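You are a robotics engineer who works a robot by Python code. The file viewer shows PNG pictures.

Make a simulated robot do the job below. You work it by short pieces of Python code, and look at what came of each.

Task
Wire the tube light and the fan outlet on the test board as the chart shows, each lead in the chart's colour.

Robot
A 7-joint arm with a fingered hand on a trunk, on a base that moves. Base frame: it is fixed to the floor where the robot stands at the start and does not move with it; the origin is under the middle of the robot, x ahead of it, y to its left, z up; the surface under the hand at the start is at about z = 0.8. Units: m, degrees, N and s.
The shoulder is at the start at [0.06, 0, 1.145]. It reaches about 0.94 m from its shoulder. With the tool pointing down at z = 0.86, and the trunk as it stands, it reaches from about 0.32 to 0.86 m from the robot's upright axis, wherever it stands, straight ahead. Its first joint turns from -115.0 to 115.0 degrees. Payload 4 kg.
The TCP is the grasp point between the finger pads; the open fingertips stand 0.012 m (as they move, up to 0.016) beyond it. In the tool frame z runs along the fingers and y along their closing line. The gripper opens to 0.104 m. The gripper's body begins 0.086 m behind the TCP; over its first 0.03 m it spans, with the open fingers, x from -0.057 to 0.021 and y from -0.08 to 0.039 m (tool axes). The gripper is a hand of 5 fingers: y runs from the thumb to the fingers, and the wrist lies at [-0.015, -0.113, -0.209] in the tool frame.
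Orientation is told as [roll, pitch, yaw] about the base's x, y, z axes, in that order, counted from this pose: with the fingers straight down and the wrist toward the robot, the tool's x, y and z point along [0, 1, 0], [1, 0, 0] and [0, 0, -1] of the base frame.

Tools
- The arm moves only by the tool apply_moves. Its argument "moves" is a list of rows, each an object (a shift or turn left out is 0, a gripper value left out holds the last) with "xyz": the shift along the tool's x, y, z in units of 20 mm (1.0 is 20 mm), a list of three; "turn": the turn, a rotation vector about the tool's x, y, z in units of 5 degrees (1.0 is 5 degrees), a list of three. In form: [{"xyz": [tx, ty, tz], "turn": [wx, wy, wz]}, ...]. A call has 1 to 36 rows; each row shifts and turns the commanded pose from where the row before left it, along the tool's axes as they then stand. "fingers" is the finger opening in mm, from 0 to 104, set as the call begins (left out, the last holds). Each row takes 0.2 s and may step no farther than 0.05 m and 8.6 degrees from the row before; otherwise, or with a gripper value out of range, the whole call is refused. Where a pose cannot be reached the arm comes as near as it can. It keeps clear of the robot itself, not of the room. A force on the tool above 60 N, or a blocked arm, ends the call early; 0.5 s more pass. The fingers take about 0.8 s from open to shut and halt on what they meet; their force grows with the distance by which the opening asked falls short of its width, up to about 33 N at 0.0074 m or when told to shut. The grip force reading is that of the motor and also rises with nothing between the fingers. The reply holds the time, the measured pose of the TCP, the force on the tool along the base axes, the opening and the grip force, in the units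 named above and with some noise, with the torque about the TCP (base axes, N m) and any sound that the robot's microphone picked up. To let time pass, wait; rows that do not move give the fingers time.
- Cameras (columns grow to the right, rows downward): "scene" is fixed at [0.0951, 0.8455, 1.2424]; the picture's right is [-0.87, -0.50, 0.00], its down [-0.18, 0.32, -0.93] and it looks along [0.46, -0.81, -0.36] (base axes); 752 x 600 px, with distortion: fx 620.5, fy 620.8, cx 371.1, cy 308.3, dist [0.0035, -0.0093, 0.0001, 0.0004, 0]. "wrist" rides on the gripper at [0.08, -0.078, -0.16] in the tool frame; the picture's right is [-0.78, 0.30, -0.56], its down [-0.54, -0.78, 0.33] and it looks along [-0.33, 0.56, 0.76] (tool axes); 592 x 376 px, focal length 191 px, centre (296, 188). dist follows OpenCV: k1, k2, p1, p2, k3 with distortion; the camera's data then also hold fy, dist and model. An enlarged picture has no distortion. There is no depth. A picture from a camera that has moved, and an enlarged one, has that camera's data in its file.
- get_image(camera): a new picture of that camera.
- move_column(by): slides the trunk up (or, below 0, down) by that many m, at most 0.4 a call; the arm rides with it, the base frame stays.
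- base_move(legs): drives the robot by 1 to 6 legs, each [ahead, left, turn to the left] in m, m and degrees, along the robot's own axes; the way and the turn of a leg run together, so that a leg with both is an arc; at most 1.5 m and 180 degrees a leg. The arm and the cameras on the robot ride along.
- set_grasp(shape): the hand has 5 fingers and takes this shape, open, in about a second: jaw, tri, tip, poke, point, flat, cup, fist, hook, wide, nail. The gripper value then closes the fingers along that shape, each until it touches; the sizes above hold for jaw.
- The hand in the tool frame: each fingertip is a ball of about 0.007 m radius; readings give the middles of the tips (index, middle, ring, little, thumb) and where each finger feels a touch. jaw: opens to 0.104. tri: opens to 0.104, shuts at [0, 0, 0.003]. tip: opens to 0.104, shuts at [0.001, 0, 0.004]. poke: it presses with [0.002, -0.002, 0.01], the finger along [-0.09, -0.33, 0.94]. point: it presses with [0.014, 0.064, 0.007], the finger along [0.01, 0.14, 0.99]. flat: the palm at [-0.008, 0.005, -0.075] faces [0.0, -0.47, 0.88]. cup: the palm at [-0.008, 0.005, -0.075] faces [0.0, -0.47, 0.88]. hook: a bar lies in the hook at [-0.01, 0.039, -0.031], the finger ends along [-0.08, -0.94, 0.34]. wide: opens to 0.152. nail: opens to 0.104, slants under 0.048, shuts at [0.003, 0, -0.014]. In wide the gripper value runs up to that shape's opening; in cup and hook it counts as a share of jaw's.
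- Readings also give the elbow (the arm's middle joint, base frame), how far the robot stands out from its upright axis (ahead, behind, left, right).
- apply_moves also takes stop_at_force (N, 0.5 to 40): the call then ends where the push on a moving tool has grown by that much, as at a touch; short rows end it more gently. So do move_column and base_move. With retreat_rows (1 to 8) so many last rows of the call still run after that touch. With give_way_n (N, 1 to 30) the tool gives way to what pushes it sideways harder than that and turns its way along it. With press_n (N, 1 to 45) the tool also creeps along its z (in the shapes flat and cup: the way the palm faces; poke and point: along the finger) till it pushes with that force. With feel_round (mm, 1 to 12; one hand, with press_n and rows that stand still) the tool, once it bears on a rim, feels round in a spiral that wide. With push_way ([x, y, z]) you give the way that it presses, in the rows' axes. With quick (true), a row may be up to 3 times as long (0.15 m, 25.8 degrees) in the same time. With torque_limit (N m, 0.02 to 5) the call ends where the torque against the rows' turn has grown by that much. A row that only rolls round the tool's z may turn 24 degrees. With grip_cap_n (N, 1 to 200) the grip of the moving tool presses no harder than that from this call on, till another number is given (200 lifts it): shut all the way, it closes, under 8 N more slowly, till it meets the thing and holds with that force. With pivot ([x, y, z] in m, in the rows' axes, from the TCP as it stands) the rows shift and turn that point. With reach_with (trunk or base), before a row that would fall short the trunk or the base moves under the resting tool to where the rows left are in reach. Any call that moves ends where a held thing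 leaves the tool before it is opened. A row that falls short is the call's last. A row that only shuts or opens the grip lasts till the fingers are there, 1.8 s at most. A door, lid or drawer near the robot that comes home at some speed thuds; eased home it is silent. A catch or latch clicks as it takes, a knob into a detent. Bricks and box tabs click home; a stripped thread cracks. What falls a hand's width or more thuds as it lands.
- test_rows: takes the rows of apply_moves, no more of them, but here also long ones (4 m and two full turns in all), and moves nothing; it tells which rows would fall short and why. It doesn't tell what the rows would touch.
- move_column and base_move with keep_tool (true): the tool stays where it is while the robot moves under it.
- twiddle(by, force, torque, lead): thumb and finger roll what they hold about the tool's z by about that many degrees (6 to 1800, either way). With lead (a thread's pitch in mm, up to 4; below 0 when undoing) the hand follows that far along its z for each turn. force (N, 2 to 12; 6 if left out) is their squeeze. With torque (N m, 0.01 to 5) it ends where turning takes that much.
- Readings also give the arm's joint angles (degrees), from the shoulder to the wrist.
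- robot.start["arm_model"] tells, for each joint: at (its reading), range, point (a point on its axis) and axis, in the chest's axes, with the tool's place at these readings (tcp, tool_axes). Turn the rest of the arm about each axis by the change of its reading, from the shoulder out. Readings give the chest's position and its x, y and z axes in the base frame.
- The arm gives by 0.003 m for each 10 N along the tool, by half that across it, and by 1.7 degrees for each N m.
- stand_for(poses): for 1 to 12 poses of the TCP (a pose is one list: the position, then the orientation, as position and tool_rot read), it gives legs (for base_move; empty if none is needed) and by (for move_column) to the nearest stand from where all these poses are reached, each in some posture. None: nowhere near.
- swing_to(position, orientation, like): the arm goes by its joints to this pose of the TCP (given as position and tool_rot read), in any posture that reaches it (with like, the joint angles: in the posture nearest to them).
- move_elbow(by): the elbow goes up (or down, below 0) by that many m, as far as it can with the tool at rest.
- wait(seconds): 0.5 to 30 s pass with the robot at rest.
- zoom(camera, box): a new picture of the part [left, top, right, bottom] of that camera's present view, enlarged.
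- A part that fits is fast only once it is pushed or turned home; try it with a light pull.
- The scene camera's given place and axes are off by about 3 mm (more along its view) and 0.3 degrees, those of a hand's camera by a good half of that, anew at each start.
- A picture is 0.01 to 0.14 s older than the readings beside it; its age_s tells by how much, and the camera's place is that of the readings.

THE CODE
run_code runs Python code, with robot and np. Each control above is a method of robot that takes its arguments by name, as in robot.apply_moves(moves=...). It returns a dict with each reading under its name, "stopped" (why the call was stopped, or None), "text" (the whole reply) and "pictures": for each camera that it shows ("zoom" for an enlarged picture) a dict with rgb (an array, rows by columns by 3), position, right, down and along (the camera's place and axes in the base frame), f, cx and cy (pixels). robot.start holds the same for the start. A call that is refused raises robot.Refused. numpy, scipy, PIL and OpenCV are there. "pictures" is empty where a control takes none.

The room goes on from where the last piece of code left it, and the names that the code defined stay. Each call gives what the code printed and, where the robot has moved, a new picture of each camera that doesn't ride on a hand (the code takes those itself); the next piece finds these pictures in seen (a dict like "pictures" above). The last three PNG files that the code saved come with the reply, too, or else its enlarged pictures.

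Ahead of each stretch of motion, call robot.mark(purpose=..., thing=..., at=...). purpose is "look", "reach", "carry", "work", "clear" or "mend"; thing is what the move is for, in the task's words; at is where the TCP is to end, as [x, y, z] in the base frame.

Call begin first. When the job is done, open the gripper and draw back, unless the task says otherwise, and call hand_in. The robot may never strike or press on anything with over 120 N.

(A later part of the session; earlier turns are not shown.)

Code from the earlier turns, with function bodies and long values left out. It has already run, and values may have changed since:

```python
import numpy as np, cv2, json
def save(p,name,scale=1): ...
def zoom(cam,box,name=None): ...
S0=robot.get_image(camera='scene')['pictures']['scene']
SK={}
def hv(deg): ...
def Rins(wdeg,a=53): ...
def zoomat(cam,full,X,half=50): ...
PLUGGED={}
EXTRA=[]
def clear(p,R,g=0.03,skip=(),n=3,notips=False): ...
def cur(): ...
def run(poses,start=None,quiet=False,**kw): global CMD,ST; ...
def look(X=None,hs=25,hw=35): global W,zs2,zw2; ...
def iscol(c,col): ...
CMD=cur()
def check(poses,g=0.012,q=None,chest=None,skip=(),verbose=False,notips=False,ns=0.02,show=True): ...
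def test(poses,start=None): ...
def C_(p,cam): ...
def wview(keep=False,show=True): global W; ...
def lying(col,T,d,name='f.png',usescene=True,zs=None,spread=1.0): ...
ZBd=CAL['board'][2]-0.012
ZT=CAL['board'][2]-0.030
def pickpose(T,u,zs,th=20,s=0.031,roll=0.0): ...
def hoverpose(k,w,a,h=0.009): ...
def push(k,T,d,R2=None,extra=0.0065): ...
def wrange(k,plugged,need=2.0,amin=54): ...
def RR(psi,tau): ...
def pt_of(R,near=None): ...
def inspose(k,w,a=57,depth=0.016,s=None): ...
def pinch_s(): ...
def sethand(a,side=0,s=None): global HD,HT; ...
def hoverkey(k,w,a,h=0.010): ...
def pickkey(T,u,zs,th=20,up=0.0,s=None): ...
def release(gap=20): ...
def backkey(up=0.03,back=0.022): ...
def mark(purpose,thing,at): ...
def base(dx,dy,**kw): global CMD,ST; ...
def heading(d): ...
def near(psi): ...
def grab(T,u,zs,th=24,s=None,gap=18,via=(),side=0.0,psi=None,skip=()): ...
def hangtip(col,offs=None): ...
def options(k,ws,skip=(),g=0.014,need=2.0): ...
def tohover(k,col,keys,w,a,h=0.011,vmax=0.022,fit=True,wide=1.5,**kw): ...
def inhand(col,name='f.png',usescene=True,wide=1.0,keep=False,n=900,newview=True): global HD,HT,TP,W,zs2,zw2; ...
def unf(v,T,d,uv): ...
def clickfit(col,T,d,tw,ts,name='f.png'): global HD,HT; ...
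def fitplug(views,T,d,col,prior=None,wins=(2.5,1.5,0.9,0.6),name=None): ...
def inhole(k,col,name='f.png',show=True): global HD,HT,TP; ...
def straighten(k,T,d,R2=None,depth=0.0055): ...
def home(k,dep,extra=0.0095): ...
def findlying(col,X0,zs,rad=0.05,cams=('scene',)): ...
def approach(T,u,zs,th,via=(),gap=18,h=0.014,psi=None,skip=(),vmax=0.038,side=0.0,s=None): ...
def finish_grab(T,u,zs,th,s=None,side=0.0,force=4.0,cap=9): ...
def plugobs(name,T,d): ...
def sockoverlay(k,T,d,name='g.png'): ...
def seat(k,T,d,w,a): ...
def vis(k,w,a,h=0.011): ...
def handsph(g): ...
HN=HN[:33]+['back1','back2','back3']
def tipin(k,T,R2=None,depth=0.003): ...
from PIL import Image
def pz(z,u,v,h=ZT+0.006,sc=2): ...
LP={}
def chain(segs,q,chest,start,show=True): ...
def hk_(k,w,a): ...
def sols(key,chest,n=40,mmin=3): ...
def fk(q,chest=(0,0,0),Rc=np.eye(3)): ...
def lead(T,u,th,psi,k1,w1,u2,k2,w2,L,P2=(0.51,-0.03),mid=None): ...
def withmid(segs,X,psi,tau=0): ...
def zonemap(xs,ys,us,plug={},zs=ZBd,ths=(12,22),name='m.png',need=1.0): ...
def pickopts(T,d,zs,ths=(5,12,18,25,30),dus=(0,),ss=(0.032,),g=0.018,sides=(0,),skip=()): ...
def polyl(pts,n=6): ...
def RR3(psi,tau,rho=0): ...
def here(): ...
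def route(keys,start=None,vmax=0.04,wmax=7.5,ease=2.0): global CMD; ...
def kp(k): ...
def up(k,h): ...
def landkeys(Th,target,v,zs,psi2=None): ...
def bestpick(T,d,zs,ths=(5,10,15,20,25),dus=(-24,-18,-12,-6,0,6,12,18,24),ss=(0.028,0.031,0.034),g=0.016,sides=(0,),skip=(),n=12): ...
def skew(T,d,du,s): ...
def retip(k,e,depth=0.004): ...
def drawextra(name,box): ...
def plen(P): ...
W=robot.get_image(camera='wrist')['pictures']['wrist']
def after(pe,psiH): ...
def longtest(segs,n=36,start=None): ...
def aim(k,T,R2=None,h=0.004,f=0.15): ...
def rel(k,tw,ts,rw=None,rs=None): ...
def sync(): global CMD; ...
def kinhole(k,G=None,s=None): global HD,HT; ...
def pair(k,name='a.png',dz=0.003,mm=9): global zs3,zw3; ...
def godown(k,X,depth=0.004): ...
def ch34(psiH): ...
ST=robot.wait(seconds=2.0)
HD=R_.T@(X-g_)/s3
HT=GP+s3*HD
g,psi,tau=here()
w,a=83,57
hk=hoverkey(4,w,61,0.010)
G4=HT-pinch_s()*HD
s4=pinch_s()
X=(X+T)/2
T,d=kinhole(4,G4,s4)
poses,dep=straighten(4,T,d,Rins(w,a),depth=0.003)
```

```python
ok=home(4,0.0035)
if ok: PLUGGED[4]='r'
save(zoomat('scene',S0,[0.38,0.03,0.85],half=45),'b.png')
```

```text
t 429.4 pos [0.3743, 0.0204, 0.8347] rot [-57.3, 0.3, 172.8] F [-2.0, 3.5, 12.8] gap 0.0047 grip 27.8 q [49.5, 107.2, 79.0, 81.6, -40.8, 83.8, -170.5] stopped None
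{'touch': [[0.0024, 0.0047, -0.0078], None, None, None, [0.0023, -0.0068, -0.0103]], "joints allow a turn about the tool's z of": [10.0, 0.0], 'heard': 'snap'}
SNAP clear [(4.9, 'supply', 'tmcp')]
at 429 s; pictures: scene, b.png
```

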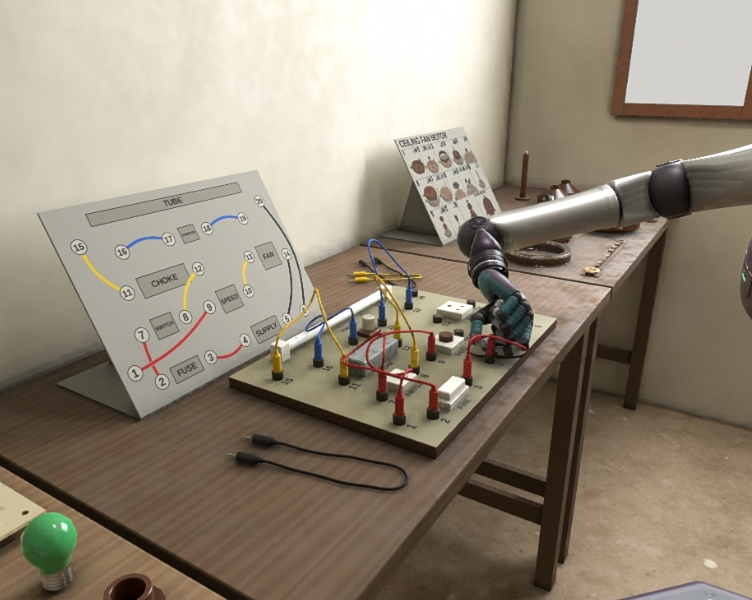

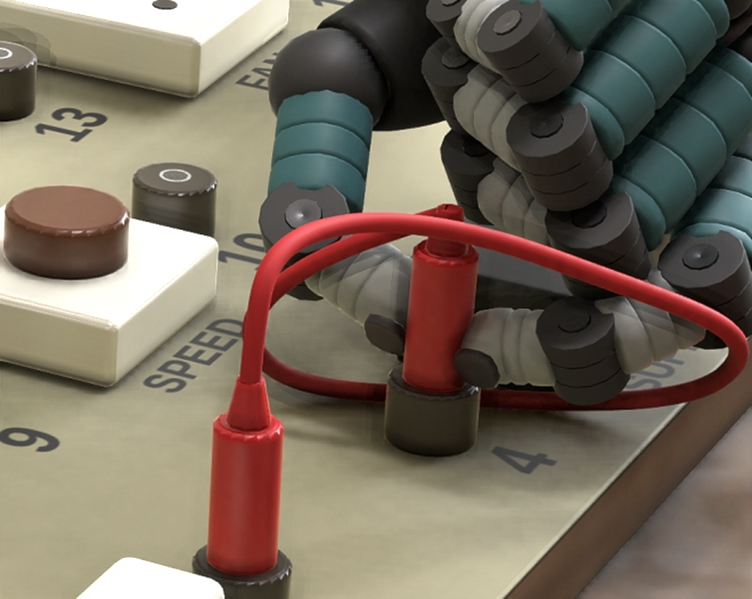

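```python
EXTRA.append(('r34',polyl([[0.378,0.098,0.866],[0.372,0.085,0.885],[0.345,0.05,0.875],[0.315,0.02,0.85],[0.34,0.005,0.825],[0.39,0.0,0.824],[0.41,0.015,0.84],[0.374,0.013,0.866]]),0.003))
g,psi,tau=here();qn=np.array(ST['joint angles']);ch=np.array(ST['chest position'])
T1,d1=LP['yR2n'];u=heading(d1);pk=pickkey(T1,u,ZT,17,s=0.033);sethand(80,0,0.034)
out=[(g+[0,-0.006,0.024],psi,tau+3),(g+[0.01,-0.04,0.065],psi-8,-42),(np.array([0.42,-0.14,0.94]),115,-12),(np.array([0.46,-0.23,0.93]),40,5)]
PP=route(out);qa=check(PP,0.018,ns=0,skip=('P4','r34'));test(PP)
h13=hoverkey(13,85,68);p2=pickkey(np.array([0.40,-0.16,0]),225,ZBd,12);h10=hoverkey(10,45,66)
for bx,dz in((0.135,0),(0.11,0),(0.135,0.08)):
    sh=np.array([bx-ch[0],0,dz]);print(bx,dz)
    gH=np.array([0.375,-0.195,1.048])-0.06*hv(117)
    segs=[('pick',[up(pk,0.05),pk]),('lift',[up(pk,0.03),(np.array([0.71,-0.28,0.93]),-48,0),(np.array([0.665,-0.29,1.08]),-35,-20)]),
      ('hang',[(np.array([0.59,-0.31,1.09]),50,-20),(np.array([0.49,-0.30,1.09]),120,-30,10),(gH+[0,0,0.04],172,-42,24)]),
      ('in13',[(gH,172,-42,24),(gH+[0.037,0.037,-0.07],172,-44,20),up(h13,0.03),h13]),('pick2',[up(h13,0.03),(np.array([0.45,-0.14,0.9]),155,-30),up(p2,0.045),p2]),('in10',[up(p2,0.04),(np.array([0.435,-0.09,0.9]),135,-30),up(h10,0.03),h10])]
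    chain(segs,qa,ch+sh,(PP[-1][0]+sh,PP[-1][1]))
```

```text
rows 23 ik err 0.0002 margin 4 q end [ 66.  64.  59.  94. -25.  34. -52.] clear (6.1, 'supply', 'ttip', 0) arm 0.091
every row is in reach
0.135 0
   pick 14 err 0.000 margin 47 j1 dq 8 [  7.  62.  -8.  94.  28. -15.  20.]
   lift 8 err 0.000 margin 49 j4 dq 12 [-38.  38. -66. 103.  12.  28.   6.]
   hang 28 err 0.002 margin 0 j7 dq 24 [ 107.   82.  110.  115.  -35.  108. -172.]
   in13 9 err 0.000 margin 0 j7 dq 7 [  74.  119.   86.   93.  -47.  102. -172.]
   pick2 14 err 0.000 margin 4 j7 dq 8 [ 66.  91.  67. 114. -63.  81. -91.]
   in10 12 err 0.000 margin 1 j1 dq 8 [ 111.  123.   66.  127.  -63.   66. -152.]
0.11 0
   pick 14 err 0.000 margin 47 j1 dq 9 [  3.  65. -13.  89.  27. -11.  25.]
   lift 8 err 0.000 margin 54 j4 dq 10 [-33.  39. -61.  98.   7.  30.  11.]
   hang 28 err 0.000 margin 0 j7 dq 20 [ 103.   81.  108.  112.  -35.  107. -172.]
   in13 9 err 0.000 margin 0 j7 dq 7 [  69.  119.   89.   88.  -48.  104. -172.]
   pick2 14 err 0.000 margin 4 j7 dq 8 [ 64.  93.  69. 109. -63.  84. -92.]
   in10 12 err 0.000 margin 6 j1 dq 8 [ 106.  126.   70.  123.  -64.   66. -150.]
0.135 0.08
   pick 14 err 0.000 margin 47 j1 dq 9 [ 11.  74.  -3.  87.  28. -21.  17.]
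   lift 8 err 0.000 margin 46 j4 dq 12 [-34.  48. -61. 106.  28.  18.  -2.]
   hang 28 err 0.000 margin 0 j7 dq 22 [ 107.   95.  103.  119.  -48.  108. -172.]
   in13 9 err 0.008 margin 0 j7 dq 10 [  73.  140.   98.   85.  -69.  115. -172.]
   pick2 14 err 0.000 margin 0 j6 dq 8 [ 77. 129.  78. 107. -95. 107. -91.]
   in10 12 err 0.000 margin 0 j1 dq 14 [ 112.  126.   56.  117.  -65.   63. -164.]
at 429 s; pictures: scene
```

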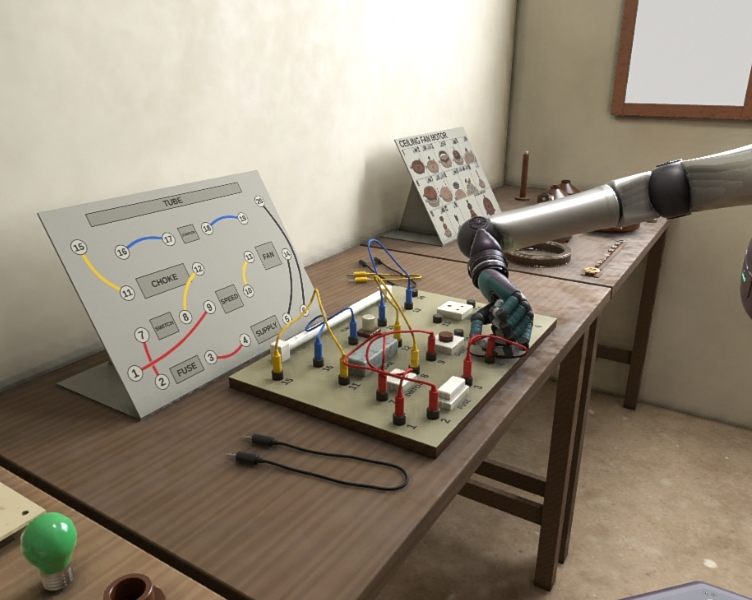

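```python
h13=hoverkey(13,63,68)
for bx in(0.135,0.11):
    sh=np.array([bx-ch[0],0,0]);print(bx)
    gH=np.array([0.375,-0.195,1.048])-0.06*hv(112)
    segs=[('pick',[up(pk,0.05),pk]),('lift',[up(pk,0.03),(np.array([0.71,-0.28,0.93]),-48,0),(np.array([0.665,-0.29,1.08]),-35,-20)]),
      ('hang',[(np.array([0.59,-0.31,1.09]),45,-22),(np.array([0.49,-0.30,1.09]),110,-36,15),(gH+[0,0,0.04],150,-50,34)]),
      ('in13',[(gH,150,-50,34),(gH+[0.037,0.037,-0.07],150,-50,28),up(h13,0.03),h13]),('pick2',[up(h13,0.03),(np.array([0.45,-0.14,0.9]),145,-30),up(p2,0.045),p2]),('in10',[up(p2,0.04),(np.array([0.435,-0.09,0.9]),135,-30),up(h10,0.03),h10])]
    chain(segs,qa,ch+sh,(PP[-1][0]+sh,PP[-1][1]))
    kk=pickkey(LP['kRl'][0],heading(LP['kRl'][1]),ZT,22,s=0.033);print('kR',[np.round(q) for q in sols(kk,ch+sh,n=12)][:3])
    print(min(clear(PP[-1][0]+sh*s,PP[-1][1],0.02,n=1)[0] for s in np.linspace(0,1,10)))
```

```text
0.135
   pick 14 err 0.000 margin 47 j1 dq 8 [  7.  62.  -8.  94.  28. -15.  20.]
   lift 8 err 0.000 margin 49 j4 dq 12 [-38.  38. -66. 103.  12.  28.   6.]
   hang 26 err 0.057 margin 0 j7 dq 33 [ 112.  105.  126.  123.  -44.  108. -153.]
   in13 9 err 0.000 margin 0 j1 dq 7 [  90.  138.   94.  105.  -63.   99. -155.]
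   pick2 13 err 0.000 margin 14 j6 dq 8 [ 72. 110.  79. 114. -76.  99. -84.]
   in10 12 err 0.001 margin 0 j1 dq 13 [ 112.  125.   66.  127.  -64.   67. -152.]
kR [array([  3.,  82., -17.,  47., -31.,  56., 143.]), array([ 20.,  83.,  23.,  46., 105., -69., -26.]), array([ 27.,  88.,  44.,  47., -95.,  77., 154.])]
(81.0, 'barch', 'idip')
0.11
   pick 14 err 0.000 margin 47 j1 dq 9 [  3.  65. -13.  89.  27. -11.  25.]
   lift 8 err 0.000 margin 54 j4 dq 10 [-33.  39. -61.  98.   7.  30.  11.]
   hang 26 err 0.036 margin 0 j7 dq 25 [ 112.   98.  120.  121.  -43.  101. -158.]
   in13 9 err 0.000 margin 0 j1 dq 6 [  85.  128.   90.  100.  -56.   91. -160.]
   pick2 13 err 0.000 margin 16 j7 dq 7 [ 66.  98.  73. 109. -67.  88. -89.]
   in10 12 err 0.000 margin 3 j1 dq 8 [ 109.  131.   71.  123.  -67.   71. -148.]
kR [array([ -8., 100., -74.,  35.,  38.,  63., 119.]), array([  -6.,  113., -117.,   35.,   83.,   74.,  113.]), array([  -8.,  107.,  -98.,   35., -116.,  -69.,  -66.])]
(81.5, 'barch', 'idip')
at 429 s; pictures: none, as the robot has not moved
```

```python
for bx,rho,tH in((0.02,32,-50),(0.05,32,-50),(0.11,18,-48),(0.11,10,-52)):
    sh=np.array([bx-ch[0],0,0]);print(bx,rho)
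    gH=np.array([0.375,-0.195,1.048])-0.06*hv(62+1.5*rho)
    segs=[('pick',[up(pk,0.05),pk]),('lift',[up(pk,0.03),(np.array([0.71,-0.28,0.93]),-48,0),(np.array([0.665,-0.29,1.08]),-35,-20)]),
      ('hang',[(np.array([0.59,-0.31,1.09]),45,-22),(np.array([0.49,-0.30,1.09]),110,-36,rho/2),(gH+[0,0,0.04],150,tH,rho)]),
      ('in13',[(gH,150,tH,rho),(gH+[0.037,0.037,-0.07],150,tH,rho*.8),up(h13,0.03),h13]),('pick2',[up(h13,0.03),(np.array([0.45,-0.14,0.9]),145,-30),up(p2,0.045),p2]),('in10',[up(p2,0.04),(np.array([0.435,-0.09,0.9]),135,-30),up(h10,0.03),h10])]
    chain(segs,qa,ch+sh,(PP[-1][0]+sh,PP[-1][1]))
```

```text
0.02 32
   pick 14 err 0.000 margin 48 j1 dq 10 [ -2.  75. -24.  67.  17.   5.  44.]
   lift 8 err 0.000 margin 62 j2 dq 6 [-17.  44. -42.  78.  -6.  38.  23.]
   hang 26 err 0.000 margin 0 j7 dq 15 [ 104.   75.  101.  110.  -33.   83. -172.]
   in13 9 err 0.000 margin 0 j7 dq 7 [  68.  112.   84.   83.  -38.   82. -172.]
   pick2 13 err 0.000 margin 3 j7 dq 7 [  49.   83.   60.   91.  -47.   79. -105.]
   in10 12 err 0.000 margin 15 j7 dq 7 [  84.  114.   75.  110.  -48.   55. -157.]
0.05 32
   pick 14 err 0.000 margin 47 j1 dq 10 [ -2.  71. -22.  75.  21.   0.  38.]
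   lift 8 err 0.000 margin 60 j2 dq 6 [-22.  42. -48.  85.  -2.  35.  20.]
   hang 26 err 0.000 margin 0 j7 dq 16 [ 109.   76.  104.  113.  -33.   85. -172.]
   in13 9 err 0.000 margin 0 j7 dq 7 [  72.  112.   81.   89.  -38.   80. -172.]
   pick2 13 err 0.000 margin 3 j7 dq 7 [  51.   81.   58.   98.  -46.   75. -104.]
   in10 12 err 0.000 margin 14 j7 dq 7 [  89.  113.   71.  115.  -48.   54. -158.]
0.11 18
   pick 14 err 0.000 margin 47 j1 dq 9 [  3.  65. -13.  89.  27. -11.  25.]
   lift 8 err 0.000 margin 54 j4 dq 10 [-33.  39. -61.  98.   7.  30.  11.]
   hang 25 err 0.031 margin 0 j7 dq 23 [ 112.   93.  114.  116.  -34.  106. -152.]
   in13 9 err 0.000 margin 0 j1 dq 6 [  85.  126.   87.  100.  -53.   88. -162.]
   pick2 13 err 0.000 margin 14 j7 dq 7 [ 65.  95.  70. 109. -64.  85. -91.]
   in10 12 err 0.000 margin 5 j1 dq 8 [ 107.  128.   70.  123.  -65.   68. -149.]
0.11 10
   pick 14 err 0.000 margin 47 j1 dq 9 [  3.  65. -13.  89.  27. -11.  25.]
   lift 8 err 0.000 margin 54 j4 dq 10 [-33.  39. -61.  98.   7.  30.  11.]
   hang 25 err 0.027 margin 0 j7 dq 20 [ 112.   92.  109.  113.  -28.  108. -153.]
   in13 9 err 0.001 margin 0 j1 dq 8 [  85.  126.   88.  100.  -54.   89. -161.]
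   pick2 13 err 0.000 margin 15 j7 dq 7 [ 65.  96.  71. 109. -65.  86. -91.]
   in10 12 err 0.000 margin 5 j1 dq 8 [ 107.  128.   70.  123.  -65.   69. -149.]
at 429 s; pictures: none, as the robot has not moved
```

```python
options(13,[-60,-55,-50,-45,-40,-35,-30]);print([(w_,float(vis(13,w_,66)[0])) for w_ in(-55,-50,-45,-40,-35)])
PLUGGED[13]='y';options(10,[15,20,25,30,40,50]);PLUGGED.pop(13)
EXTRA[:]=[e for e in EXTRA if e[0]!='yR2n']
for th in(22,26,30):
    pk=pickkey(T1,u,ZT,th,s=0.033);S_=handsph(0.018);p_,R_=kp(pk);Z=(p_+S_[:,:3]@R_.T)[:,2]-S_[:,3]-ZT;print(th,[(HN[i],round(Z[i]*1000,1)) for i in np.argsort(Z)[:7]])
h13=hoverkey(13,-47,68);p2=pickkey(np.array([0.39,-0.16,0]),180,ZBd,12);h10=hoverkey(10,25,68)
for th,psiH,rho in((25,70,-25),(28,85,-30)):
    pk=pickkey(T1,u,ZT,th,s=0.033);gH=np.array([0.38,-0.16,1.048])-0.06*hv(psiH-90+1.3*rho)
    segs=[('pick',out[:3]+[(np.array([0.6,-0.25,0.93]),25,8),up(pk,0.05),pk]),('lift',[up(pk,0.03),(np.array([0.71,-0.28,0.93]),-48,5),(np.array([0.665,-0.29,1.08]),-35,-20)]),
      ('hang',[(np.array([0.55,-0.25,1.09]),25,-32,rho/2),(gH+[0,0,0.04],psiH,-44,rho)]),
      ('in13',[(gH,psiH,-44,rho),(gH+[0.052,0.0,-0.07],psiH-10,-46,rho*.8),up(h13,0.03),h13]),('pick2',[up(h13,0.03),(np.array([0.46,-0.12,0.9]),65,-30),up(p2,0.045),p2]),('in10',[up(p2,0.04),(np.array([0.435,-0.09,0.9]),105,-30),up(h10,0.03),h10])]
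    print(th,psiH);chain(segs,qn,ch,CMD)
```

```text
13 w -60 final a 57 (2.2, 'P4', 'camarm') tip-in a None (1.0, 'P4', 'cam')
13 w -55 final a 57 (2.1, 'r34', 'cam') tip-in a 63 (3.5, 'r34', 'cam')
13 w -50 final a 63 (3.2, 'r34', 'cam') tip-in a 69 (3.2, 'board', 'cam')
13 w -45 final a 64 (3.4, 'board', 'cam') tip-in a 69 (3.2, 'board', 'cam')
13 w -40 final a 69 (3.1, 'table', 'cam') tip-in a 69 (4.0, 'board', 'cam')
13 w -35 final a 69 (3.1, 'table', 'cam') tip-in a 70 (3.8, 'board', 'cam')
13 w -30 final a 69 (3.1, 'table', 'cam') tip-in a 73 (3.7, 'board', 'cam')
[(-55, 14.7), (-50, 13.6), (-45, 13.9), (-40, 14.9), (-35, 12.2)]
10 w 15 final a None (1.7, 'knob', 'idip') tip-in a 74 (4.4, 'table', 'cam')
10 w 20 final a 65 (2.2, 'supply', 'iprox') tip-in a 71 (5.3, 'board', 'cam')
10 w 25 final a 63 (2.7, 'supply', 'iprox') tip-in a 69 (3.2, 'board', 'cam')
10 w 30 final a 63 (2.2, 'supply', 'iprox') tip-in a 68 (5.7, 'board', 'cam')
10 w 40 final a 62 (2.5, 'supply', 'iprox') tip-in a 69 (3.2, 'board', 'cam')
10 w 50 final a 62 (2.1, 'supply', 'ipip') tip-in a 74 (3.8, 'board', 'cam')
22 [('ttip', np.float64(-1.6)), ('itip', np.float64(-1.4)), ('idip', np.float64(-0.5)), ('tip', np.float64(2.2)), ('mdip', np.float64(8.7)), ('rdip', np.float64(10.3)), ('rpip', np.float64(10.4))]
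26 [('ttip', np.float64(-1.6)), ('itip', np.float64(-1.4)), ('idip', np.float64(-0.5)), ('tip', np.float64(2.1)), ('lpip', np.float64(6.8)), ('mdip', np.float64(7.4)), ('rpip', np.float64(7.8))]
30 [('ttip', np.float64(-1.7)), ('itip', np.float64(-1.3)), ('idip', np.float64(-0.5)), ('tip', np.float64(1.9)), ('lpip', np.float64(2.8)), ('ldip', np.float64(4.9)), ('rpip', np.float64(5.1))]
25 70
   pick 33 err 0.000 margin 8 j7 dq 13 [  8.  89. -10.  30.  -9.  19.  64.]
   lift 8 err 0.000 margin 33 j4 dq 7 [  2.  57. -14.  43. -24.  56.  31.]
   hang 15 err 0.000 margin 11 j4 dq 10 [ 54.  11.  24. 141. -78. -61. -13.]
   in13 9 err 0.000 margin 10 j4 dq 18 [  6.  64.  17. 112.  14. -71. -93.]
   pick2 14 err 0.000 margin 32 j4 dq 17 [ 52.  86.  62.  75. -36.  67. -84.]
   in10 13 err 0.000 margin 26 j7 dq 10 [  76.  117.   79.  104.  -55.   35. -146.]
28 85
   pick 33 err 0.000 margin 8 j7 dq 13 [ 9. 89. -9. 33. -7. 15. 63.]
   lift 8 err 0.000 margin 35 j4 dq 7 [  1.  58. -16.  43. -23.  55.  31.]
   hang 16 err 0.000 margin 20 j4 dq 9 [ 41.  20.   3. 132. -95. -78.  -9.]
   in13 11 err 0.000 margin 20 j4 dq 15 [ -1.  62.  10. 112.  17. -69. -87.]
   pick2 14 err 0.000 margin 32 j4 dq 22 [ 54.  91.  69.  75. -44.  71. -80.]
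   in10 13 err 0.000 margin 30 j7 dq 11 [  77.  122.   82.  104.  -62.   39. -142.]
at 429 s; pictures: none, as the robot has not moved
```

```python
mark('clear','red lead 3-4',kp(out[1])[0]);release(17)
g,psi,tau=here()
o1=[(g+[0,-0.005,0.02],psi,tau+3),(g+[0.012,-0.045,0.07],psi-14,-38)]
poses=route(o1,vmax=0.02,ease=1.5);check(poses,0.017,ns=0,skip=('P4','r34'))
if test(poses): r=run(poses)
save(zoomat('scene',S0,[0.38,0.03,0.85],half=45),'b.png')
z=zoom('scene',[335,245,445,305]);save(z,'a.png')
for nm in('yR2n','yR2f'): LP[nm]=lying('y',*LP[nm],usescene='only',zs=ZT,name='f.png')
```

```text
rows 6 ik err 0.0002 margin 4 q end [  54.   91.   80.   91.  -39.   78. -145.] clear (6.8, 'supply', 'ttip', 0) arm 0.089
every row is in reach
t 432.8 pos [0.386, -0.0274, 0.9009] rot [-38.3, 0.5, 159.0] F [-0.3, 0.0, 0.8] gap 0.0168 grip 0.0 q [54.4, 91.0, 80.2, 91.8, -39.5, 77.5, -145.6] stopped None
{"joints allow a turn about the tool's z of": [350.0, -60.0]}
  off mm [-1.8302 -0.5736 -1.5216] deg [ 0.1  -0.57  0.  ]
scores [np.float64(17.9), np.float64(17.3), np.float64(17.7), np.float64(17.3), np.float64(17.8)]
tip [ 0.7878 -0.2356  0.806 ] u 36.9 slope -0.3 at30 [ 0.7638 -0.2537  0.8062]
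scores [np.float64(27.0), np.float64(25.0), np.float64(24.0), np.float64(24.0), np.float64(24.0)]
tip [ 0.8109 -0.2678  0.8059] u 36.8 slope -0.6 at30 [ 0.7868 -0.2857  0.8062]
at 433 s; pictures: scene, b.png, a.png, f.png
```

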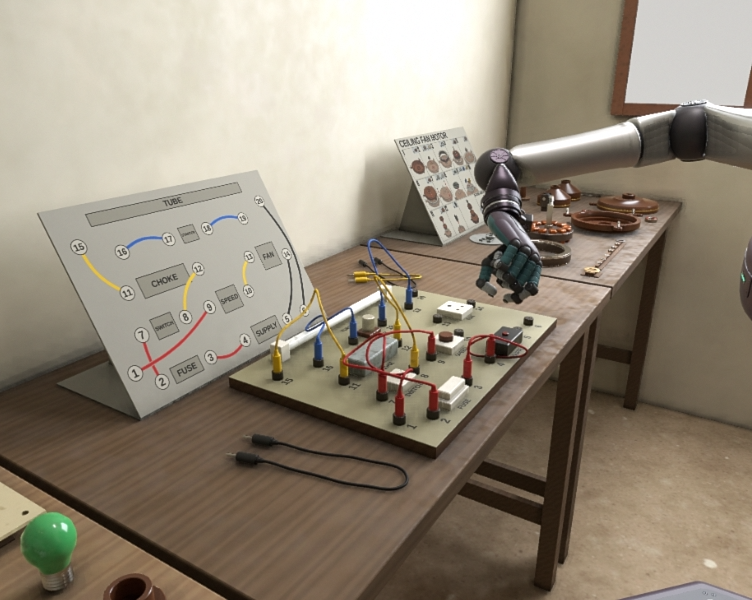

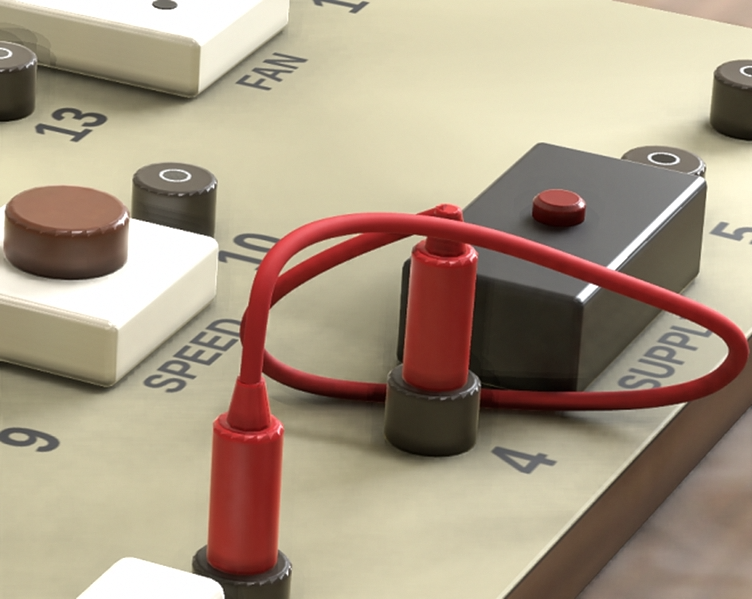

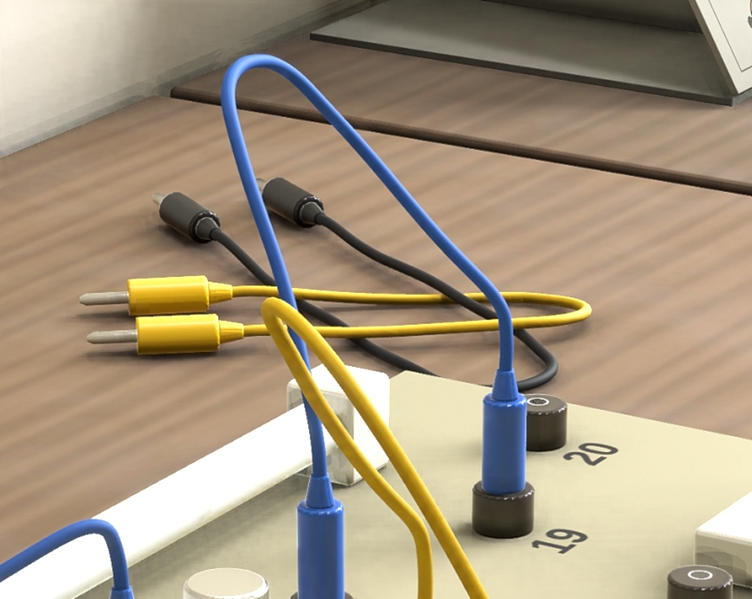

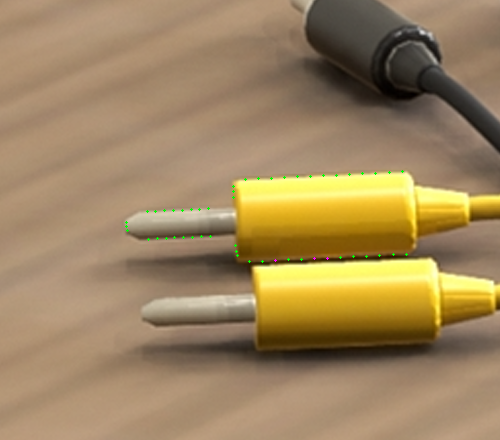

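```python
T1,d1=LP['yR2n'];u=heading(d1);pk=pickkey(T1,u,ZT,24,s=0.033)
EXTRA.append(('holder',np.array([[0.652,-0.20,0.835]]),0.022))
mark('reach','yellow lead for 13-10',kp(pk)[0])
r=approach(T1,u,ZT,24,via=[(np.array([0.45,-0.16,0.935]),105,-10),(np.array([0.61,-0.26,0.925]),22,10)],side=-0.002,s=0.033,h=0.017,psi=u-90)
if r: wview();T1,d1=lying('y',T1,d1,usescene=True,zs=ZT,spread=1.5);Image.fromarray(W['rgb']).resize((1184,752),Image.LANCZOS).save('b.png')
```

```text
rows 33 ik err 0.0002 margin 29 q end [  7.  86. -11.  33. -11.  20.  66.] clear (5.7, 'yR2f', 'idip', 32) arm 0.089
every row is in reach
t 440.8 pos [0.7617, -0.2529, 0.8121] rot [24.3, 0.0, -52.9] F [0.4, 0.3, -1.1] gap 0.0177 grip 0.0 q [6.8, 85.4, -12.1, 35.0, -6.6, 18.5, 63.4] stopped None
{"joints allow a turn about the tool's z of": [20.0, -70.0]}
  off mm [-1.3517 -0.5274  1.307 ] deg [ 0.18 -0.24  0.22]
rings [] corr [0. 0. 0. 0. 0. 0.] max res 0.0
scores [np.float64(41.8), np.float64(50.2), np.float64(50.2), np.float64(41.8), np.float64(41.8)]
tip [ 0.7875 -0.2393  0.8052] u 34.8 slope -0.6 at30 [ 0.7629 -0.2564  0.8055]
at 441 s; pictures: scene, f.png, b.png
```

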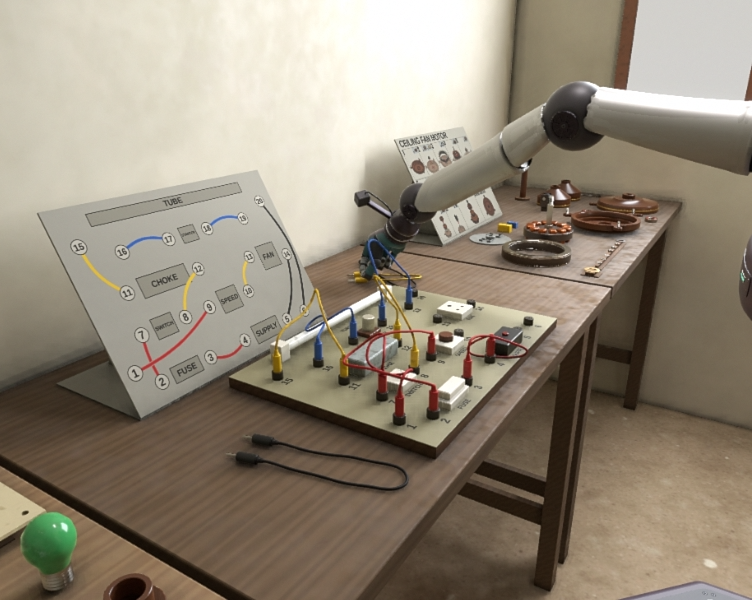

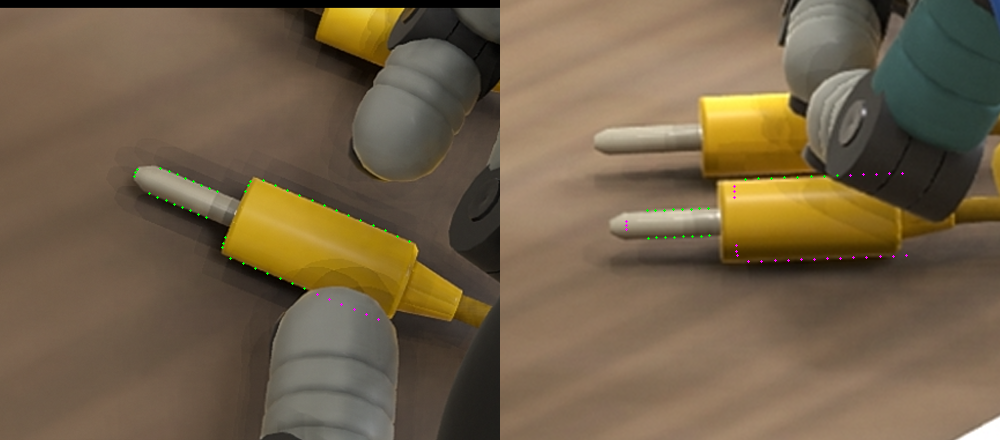

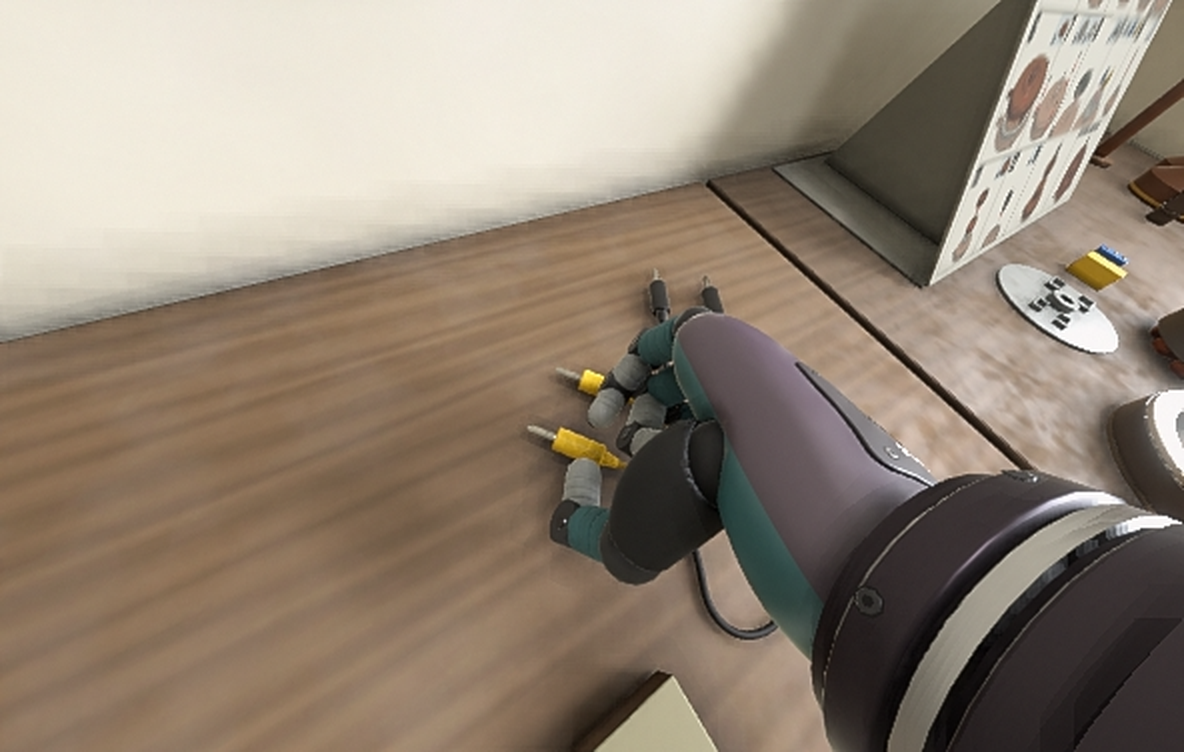

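```python
ok=finish_grab(T1,heading(d1)+1,ZT,24,s=0.0325,side=-0.0015,force=5);print(ok)
look(hs=45,hw=70)
```

```text
pads over surface 7.6 mm None None
gap 0.0073 grip 4.4 F [-0.6, -0.7, 0.7] touch [[0.0022, 0.0041, -0.0133], None, None, None, [0.0028, -0.0077, -0.0138]]
True
at 444 s; pictures: scene, z1.png, z2.png
```

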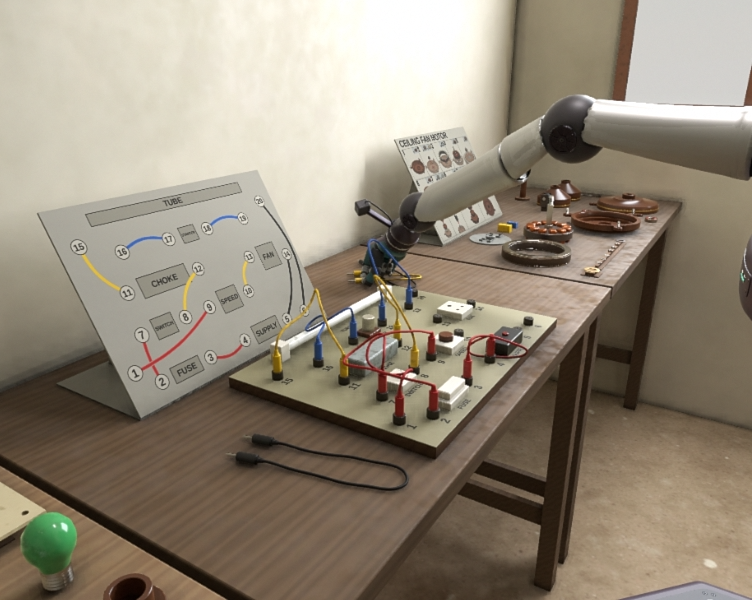

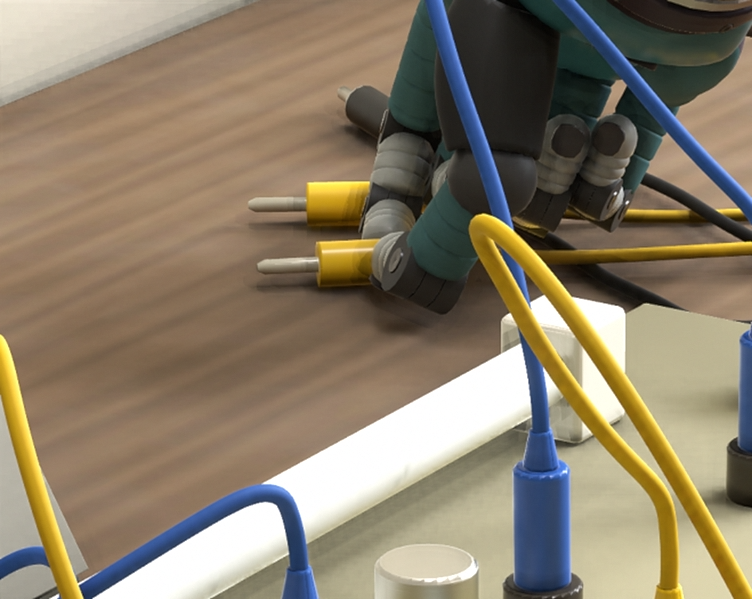

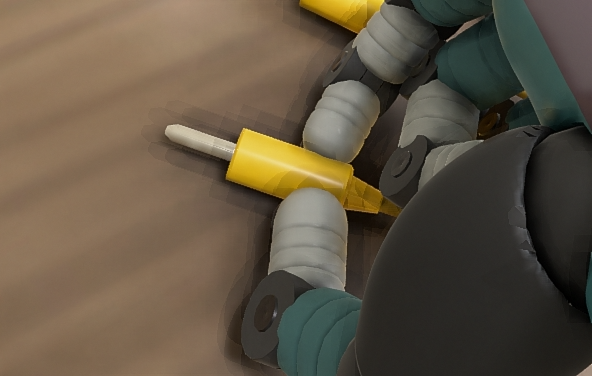

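```python
EXTRA[:]=[e for e in EXTRA if e[0]!='yR2f']
g,psi,tau=here()
poses=route([(g+[0,0,0.03],psi,tau),(np.array([0.725,-0.287,0.915]),psi+3,8),(np.array([0.69,-0.31,1.0]),psi+8,-10),(np.array([0.675,-0.315,1.075]),psi+16,-24)],vmax=0.02,ease=2.5);check(poses,ns=0)
mark('carry','yellow lead for 13-10',poses[-1][0])
if test(poses): r=run(poses,grip_cap_n=11)
save(zoomat('scene',S0,[0.70,-0.33,0.85],half=60),'a.png')
```

```text
rows 18 ik err 0.0001 margin 29 q end [  3.  65. -19.  32. -22.  62.  29.] clear (3.0, 'table', 'ttip', 0) arm 0.077
every row is in reach
t 448.1 pos [0.67, -0.3192, 1.0674] rot [-23.6, -0.2, -38.2] F [-0.8, -0.6, -0.8] gap 0.0062 grip 4.8 q [2.8, 62.9, -17.7, 34.3, -23.1, 61.2, 29.7] stopped None
{'touch': [[0.0035, 0.0037, -0.0132], None, None, None, [0.0018, -0.0066, -0.013]], "joints allow a turn about the tool's z of": [30.0, -50.0]}
  off mm [-2.7361  0.6158  1.5855] deg [ 0.19 -0.4   0.01]
at 448 s; pictures: scene, a.png
```

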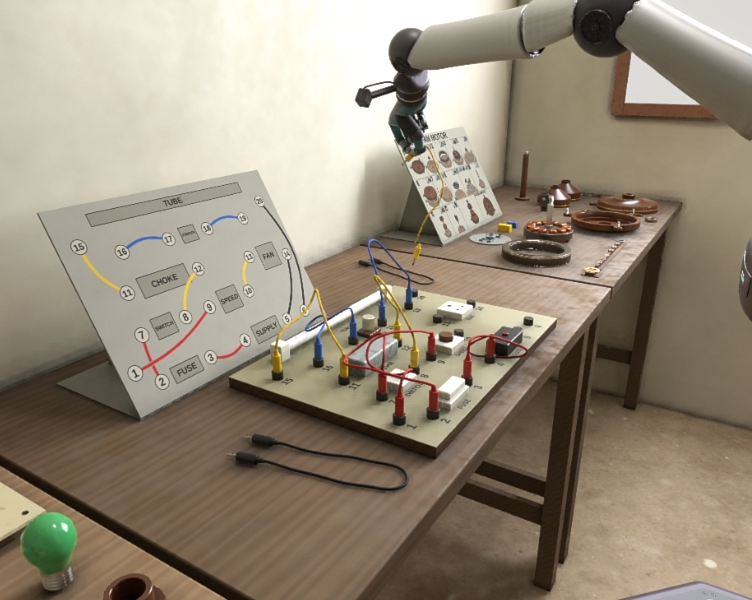

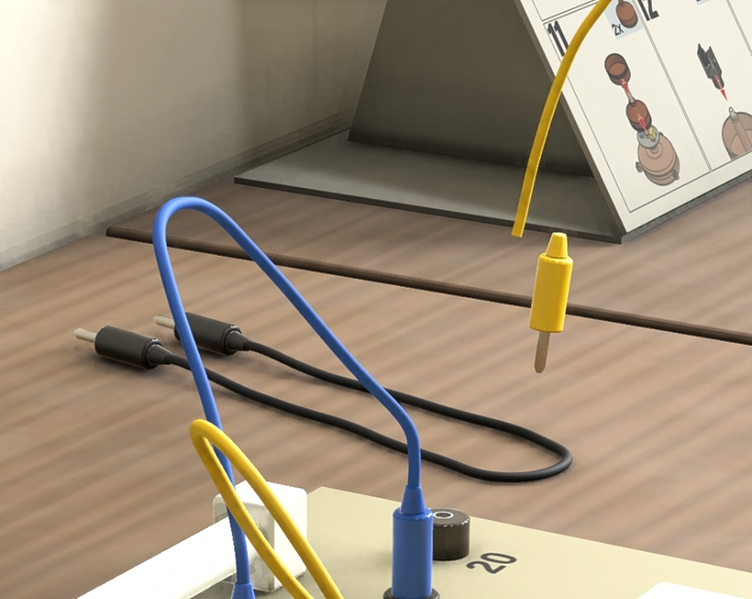

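```python
gH=np.array([0.372,-0.135,1.09])-0.06*hv(-45)
ks=[(np.array([0.53,-0.235,1.105]),28,-33,-15),(gH,85,-44,-28)]
poses=route(ks,vmax=0.03,wmax=7,ease=3.5);check(poses,ns=0);mark('carry','yellow lead for 13-10',poses[-1][0])
longtest([('hang',ks),('in13',[(gH-[0,0,0.04],85,-44,-28),(gH+[0.052,0.0,-0.11],75,-46,-22),up(h13,0.03),h13])])
def still(X,col,n=6):
    """let a hanging plug come to rest"""
    global ST
    last=None
    for i in range(n):
        z=zoomat('scene',S0,X,half=50);m=iscol(z['rgb'].astype(float),col);c=np.argwhere(m).mean(0) if m.any() else np.zeros(2)
        if last is not None and np.abs(c-last).max()<2.5: return i
        last=c;ST=robot.wait(seconds=0.6)
if test(poses):
    r=run(poses);print(still([0.372,-0.135,0.90],'y'));Th=hangtip('y',offs=[0.372,-0.135,0.885])
```

```text
rows 22 ik err 0.0002 margin 16 q end [ 40.  15.   6. 136. -92. -74.  -9.] clear (191.5, 'wall', 'imcp', 0) arm 0.256
every row is in reach [('hang', 20), ('in13', 34)]
every row is in reach
t 453.5 pos [0.3349, -0.089, 1.0833] rot [-44.3, -28.1, 84.9] F [0.5, -0.1, -0.6] gap 0.0058 grip 4.8 q [35.7, 15.4, 0.7, 135.9, -92.1, -76.3, -9.8] stopped None
{'touch': [[0.0036, 0.0047, -0.0113], None, None, None, [0.0022, -0.0065, -0.0131]], "joints allow a turn about the tool's z of": [50.0, -120.0]}
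  off mm [-3.0293  0.0089 -1.2077] deg [ 0.08 -0.27 -0.24]
4
hang guess [ 0.389 -0.1    0.867] 17.2
scores [np.float64(67.5), np.float64(65.9)]
hanging tip [ 0.3877 -0.0988  0.8418] [ 0.0054  0.0989 -0.9951] from pinch [ 0.0582 -0.0062 -0.2482]
at 457 s; pictures: scene, h.png
```

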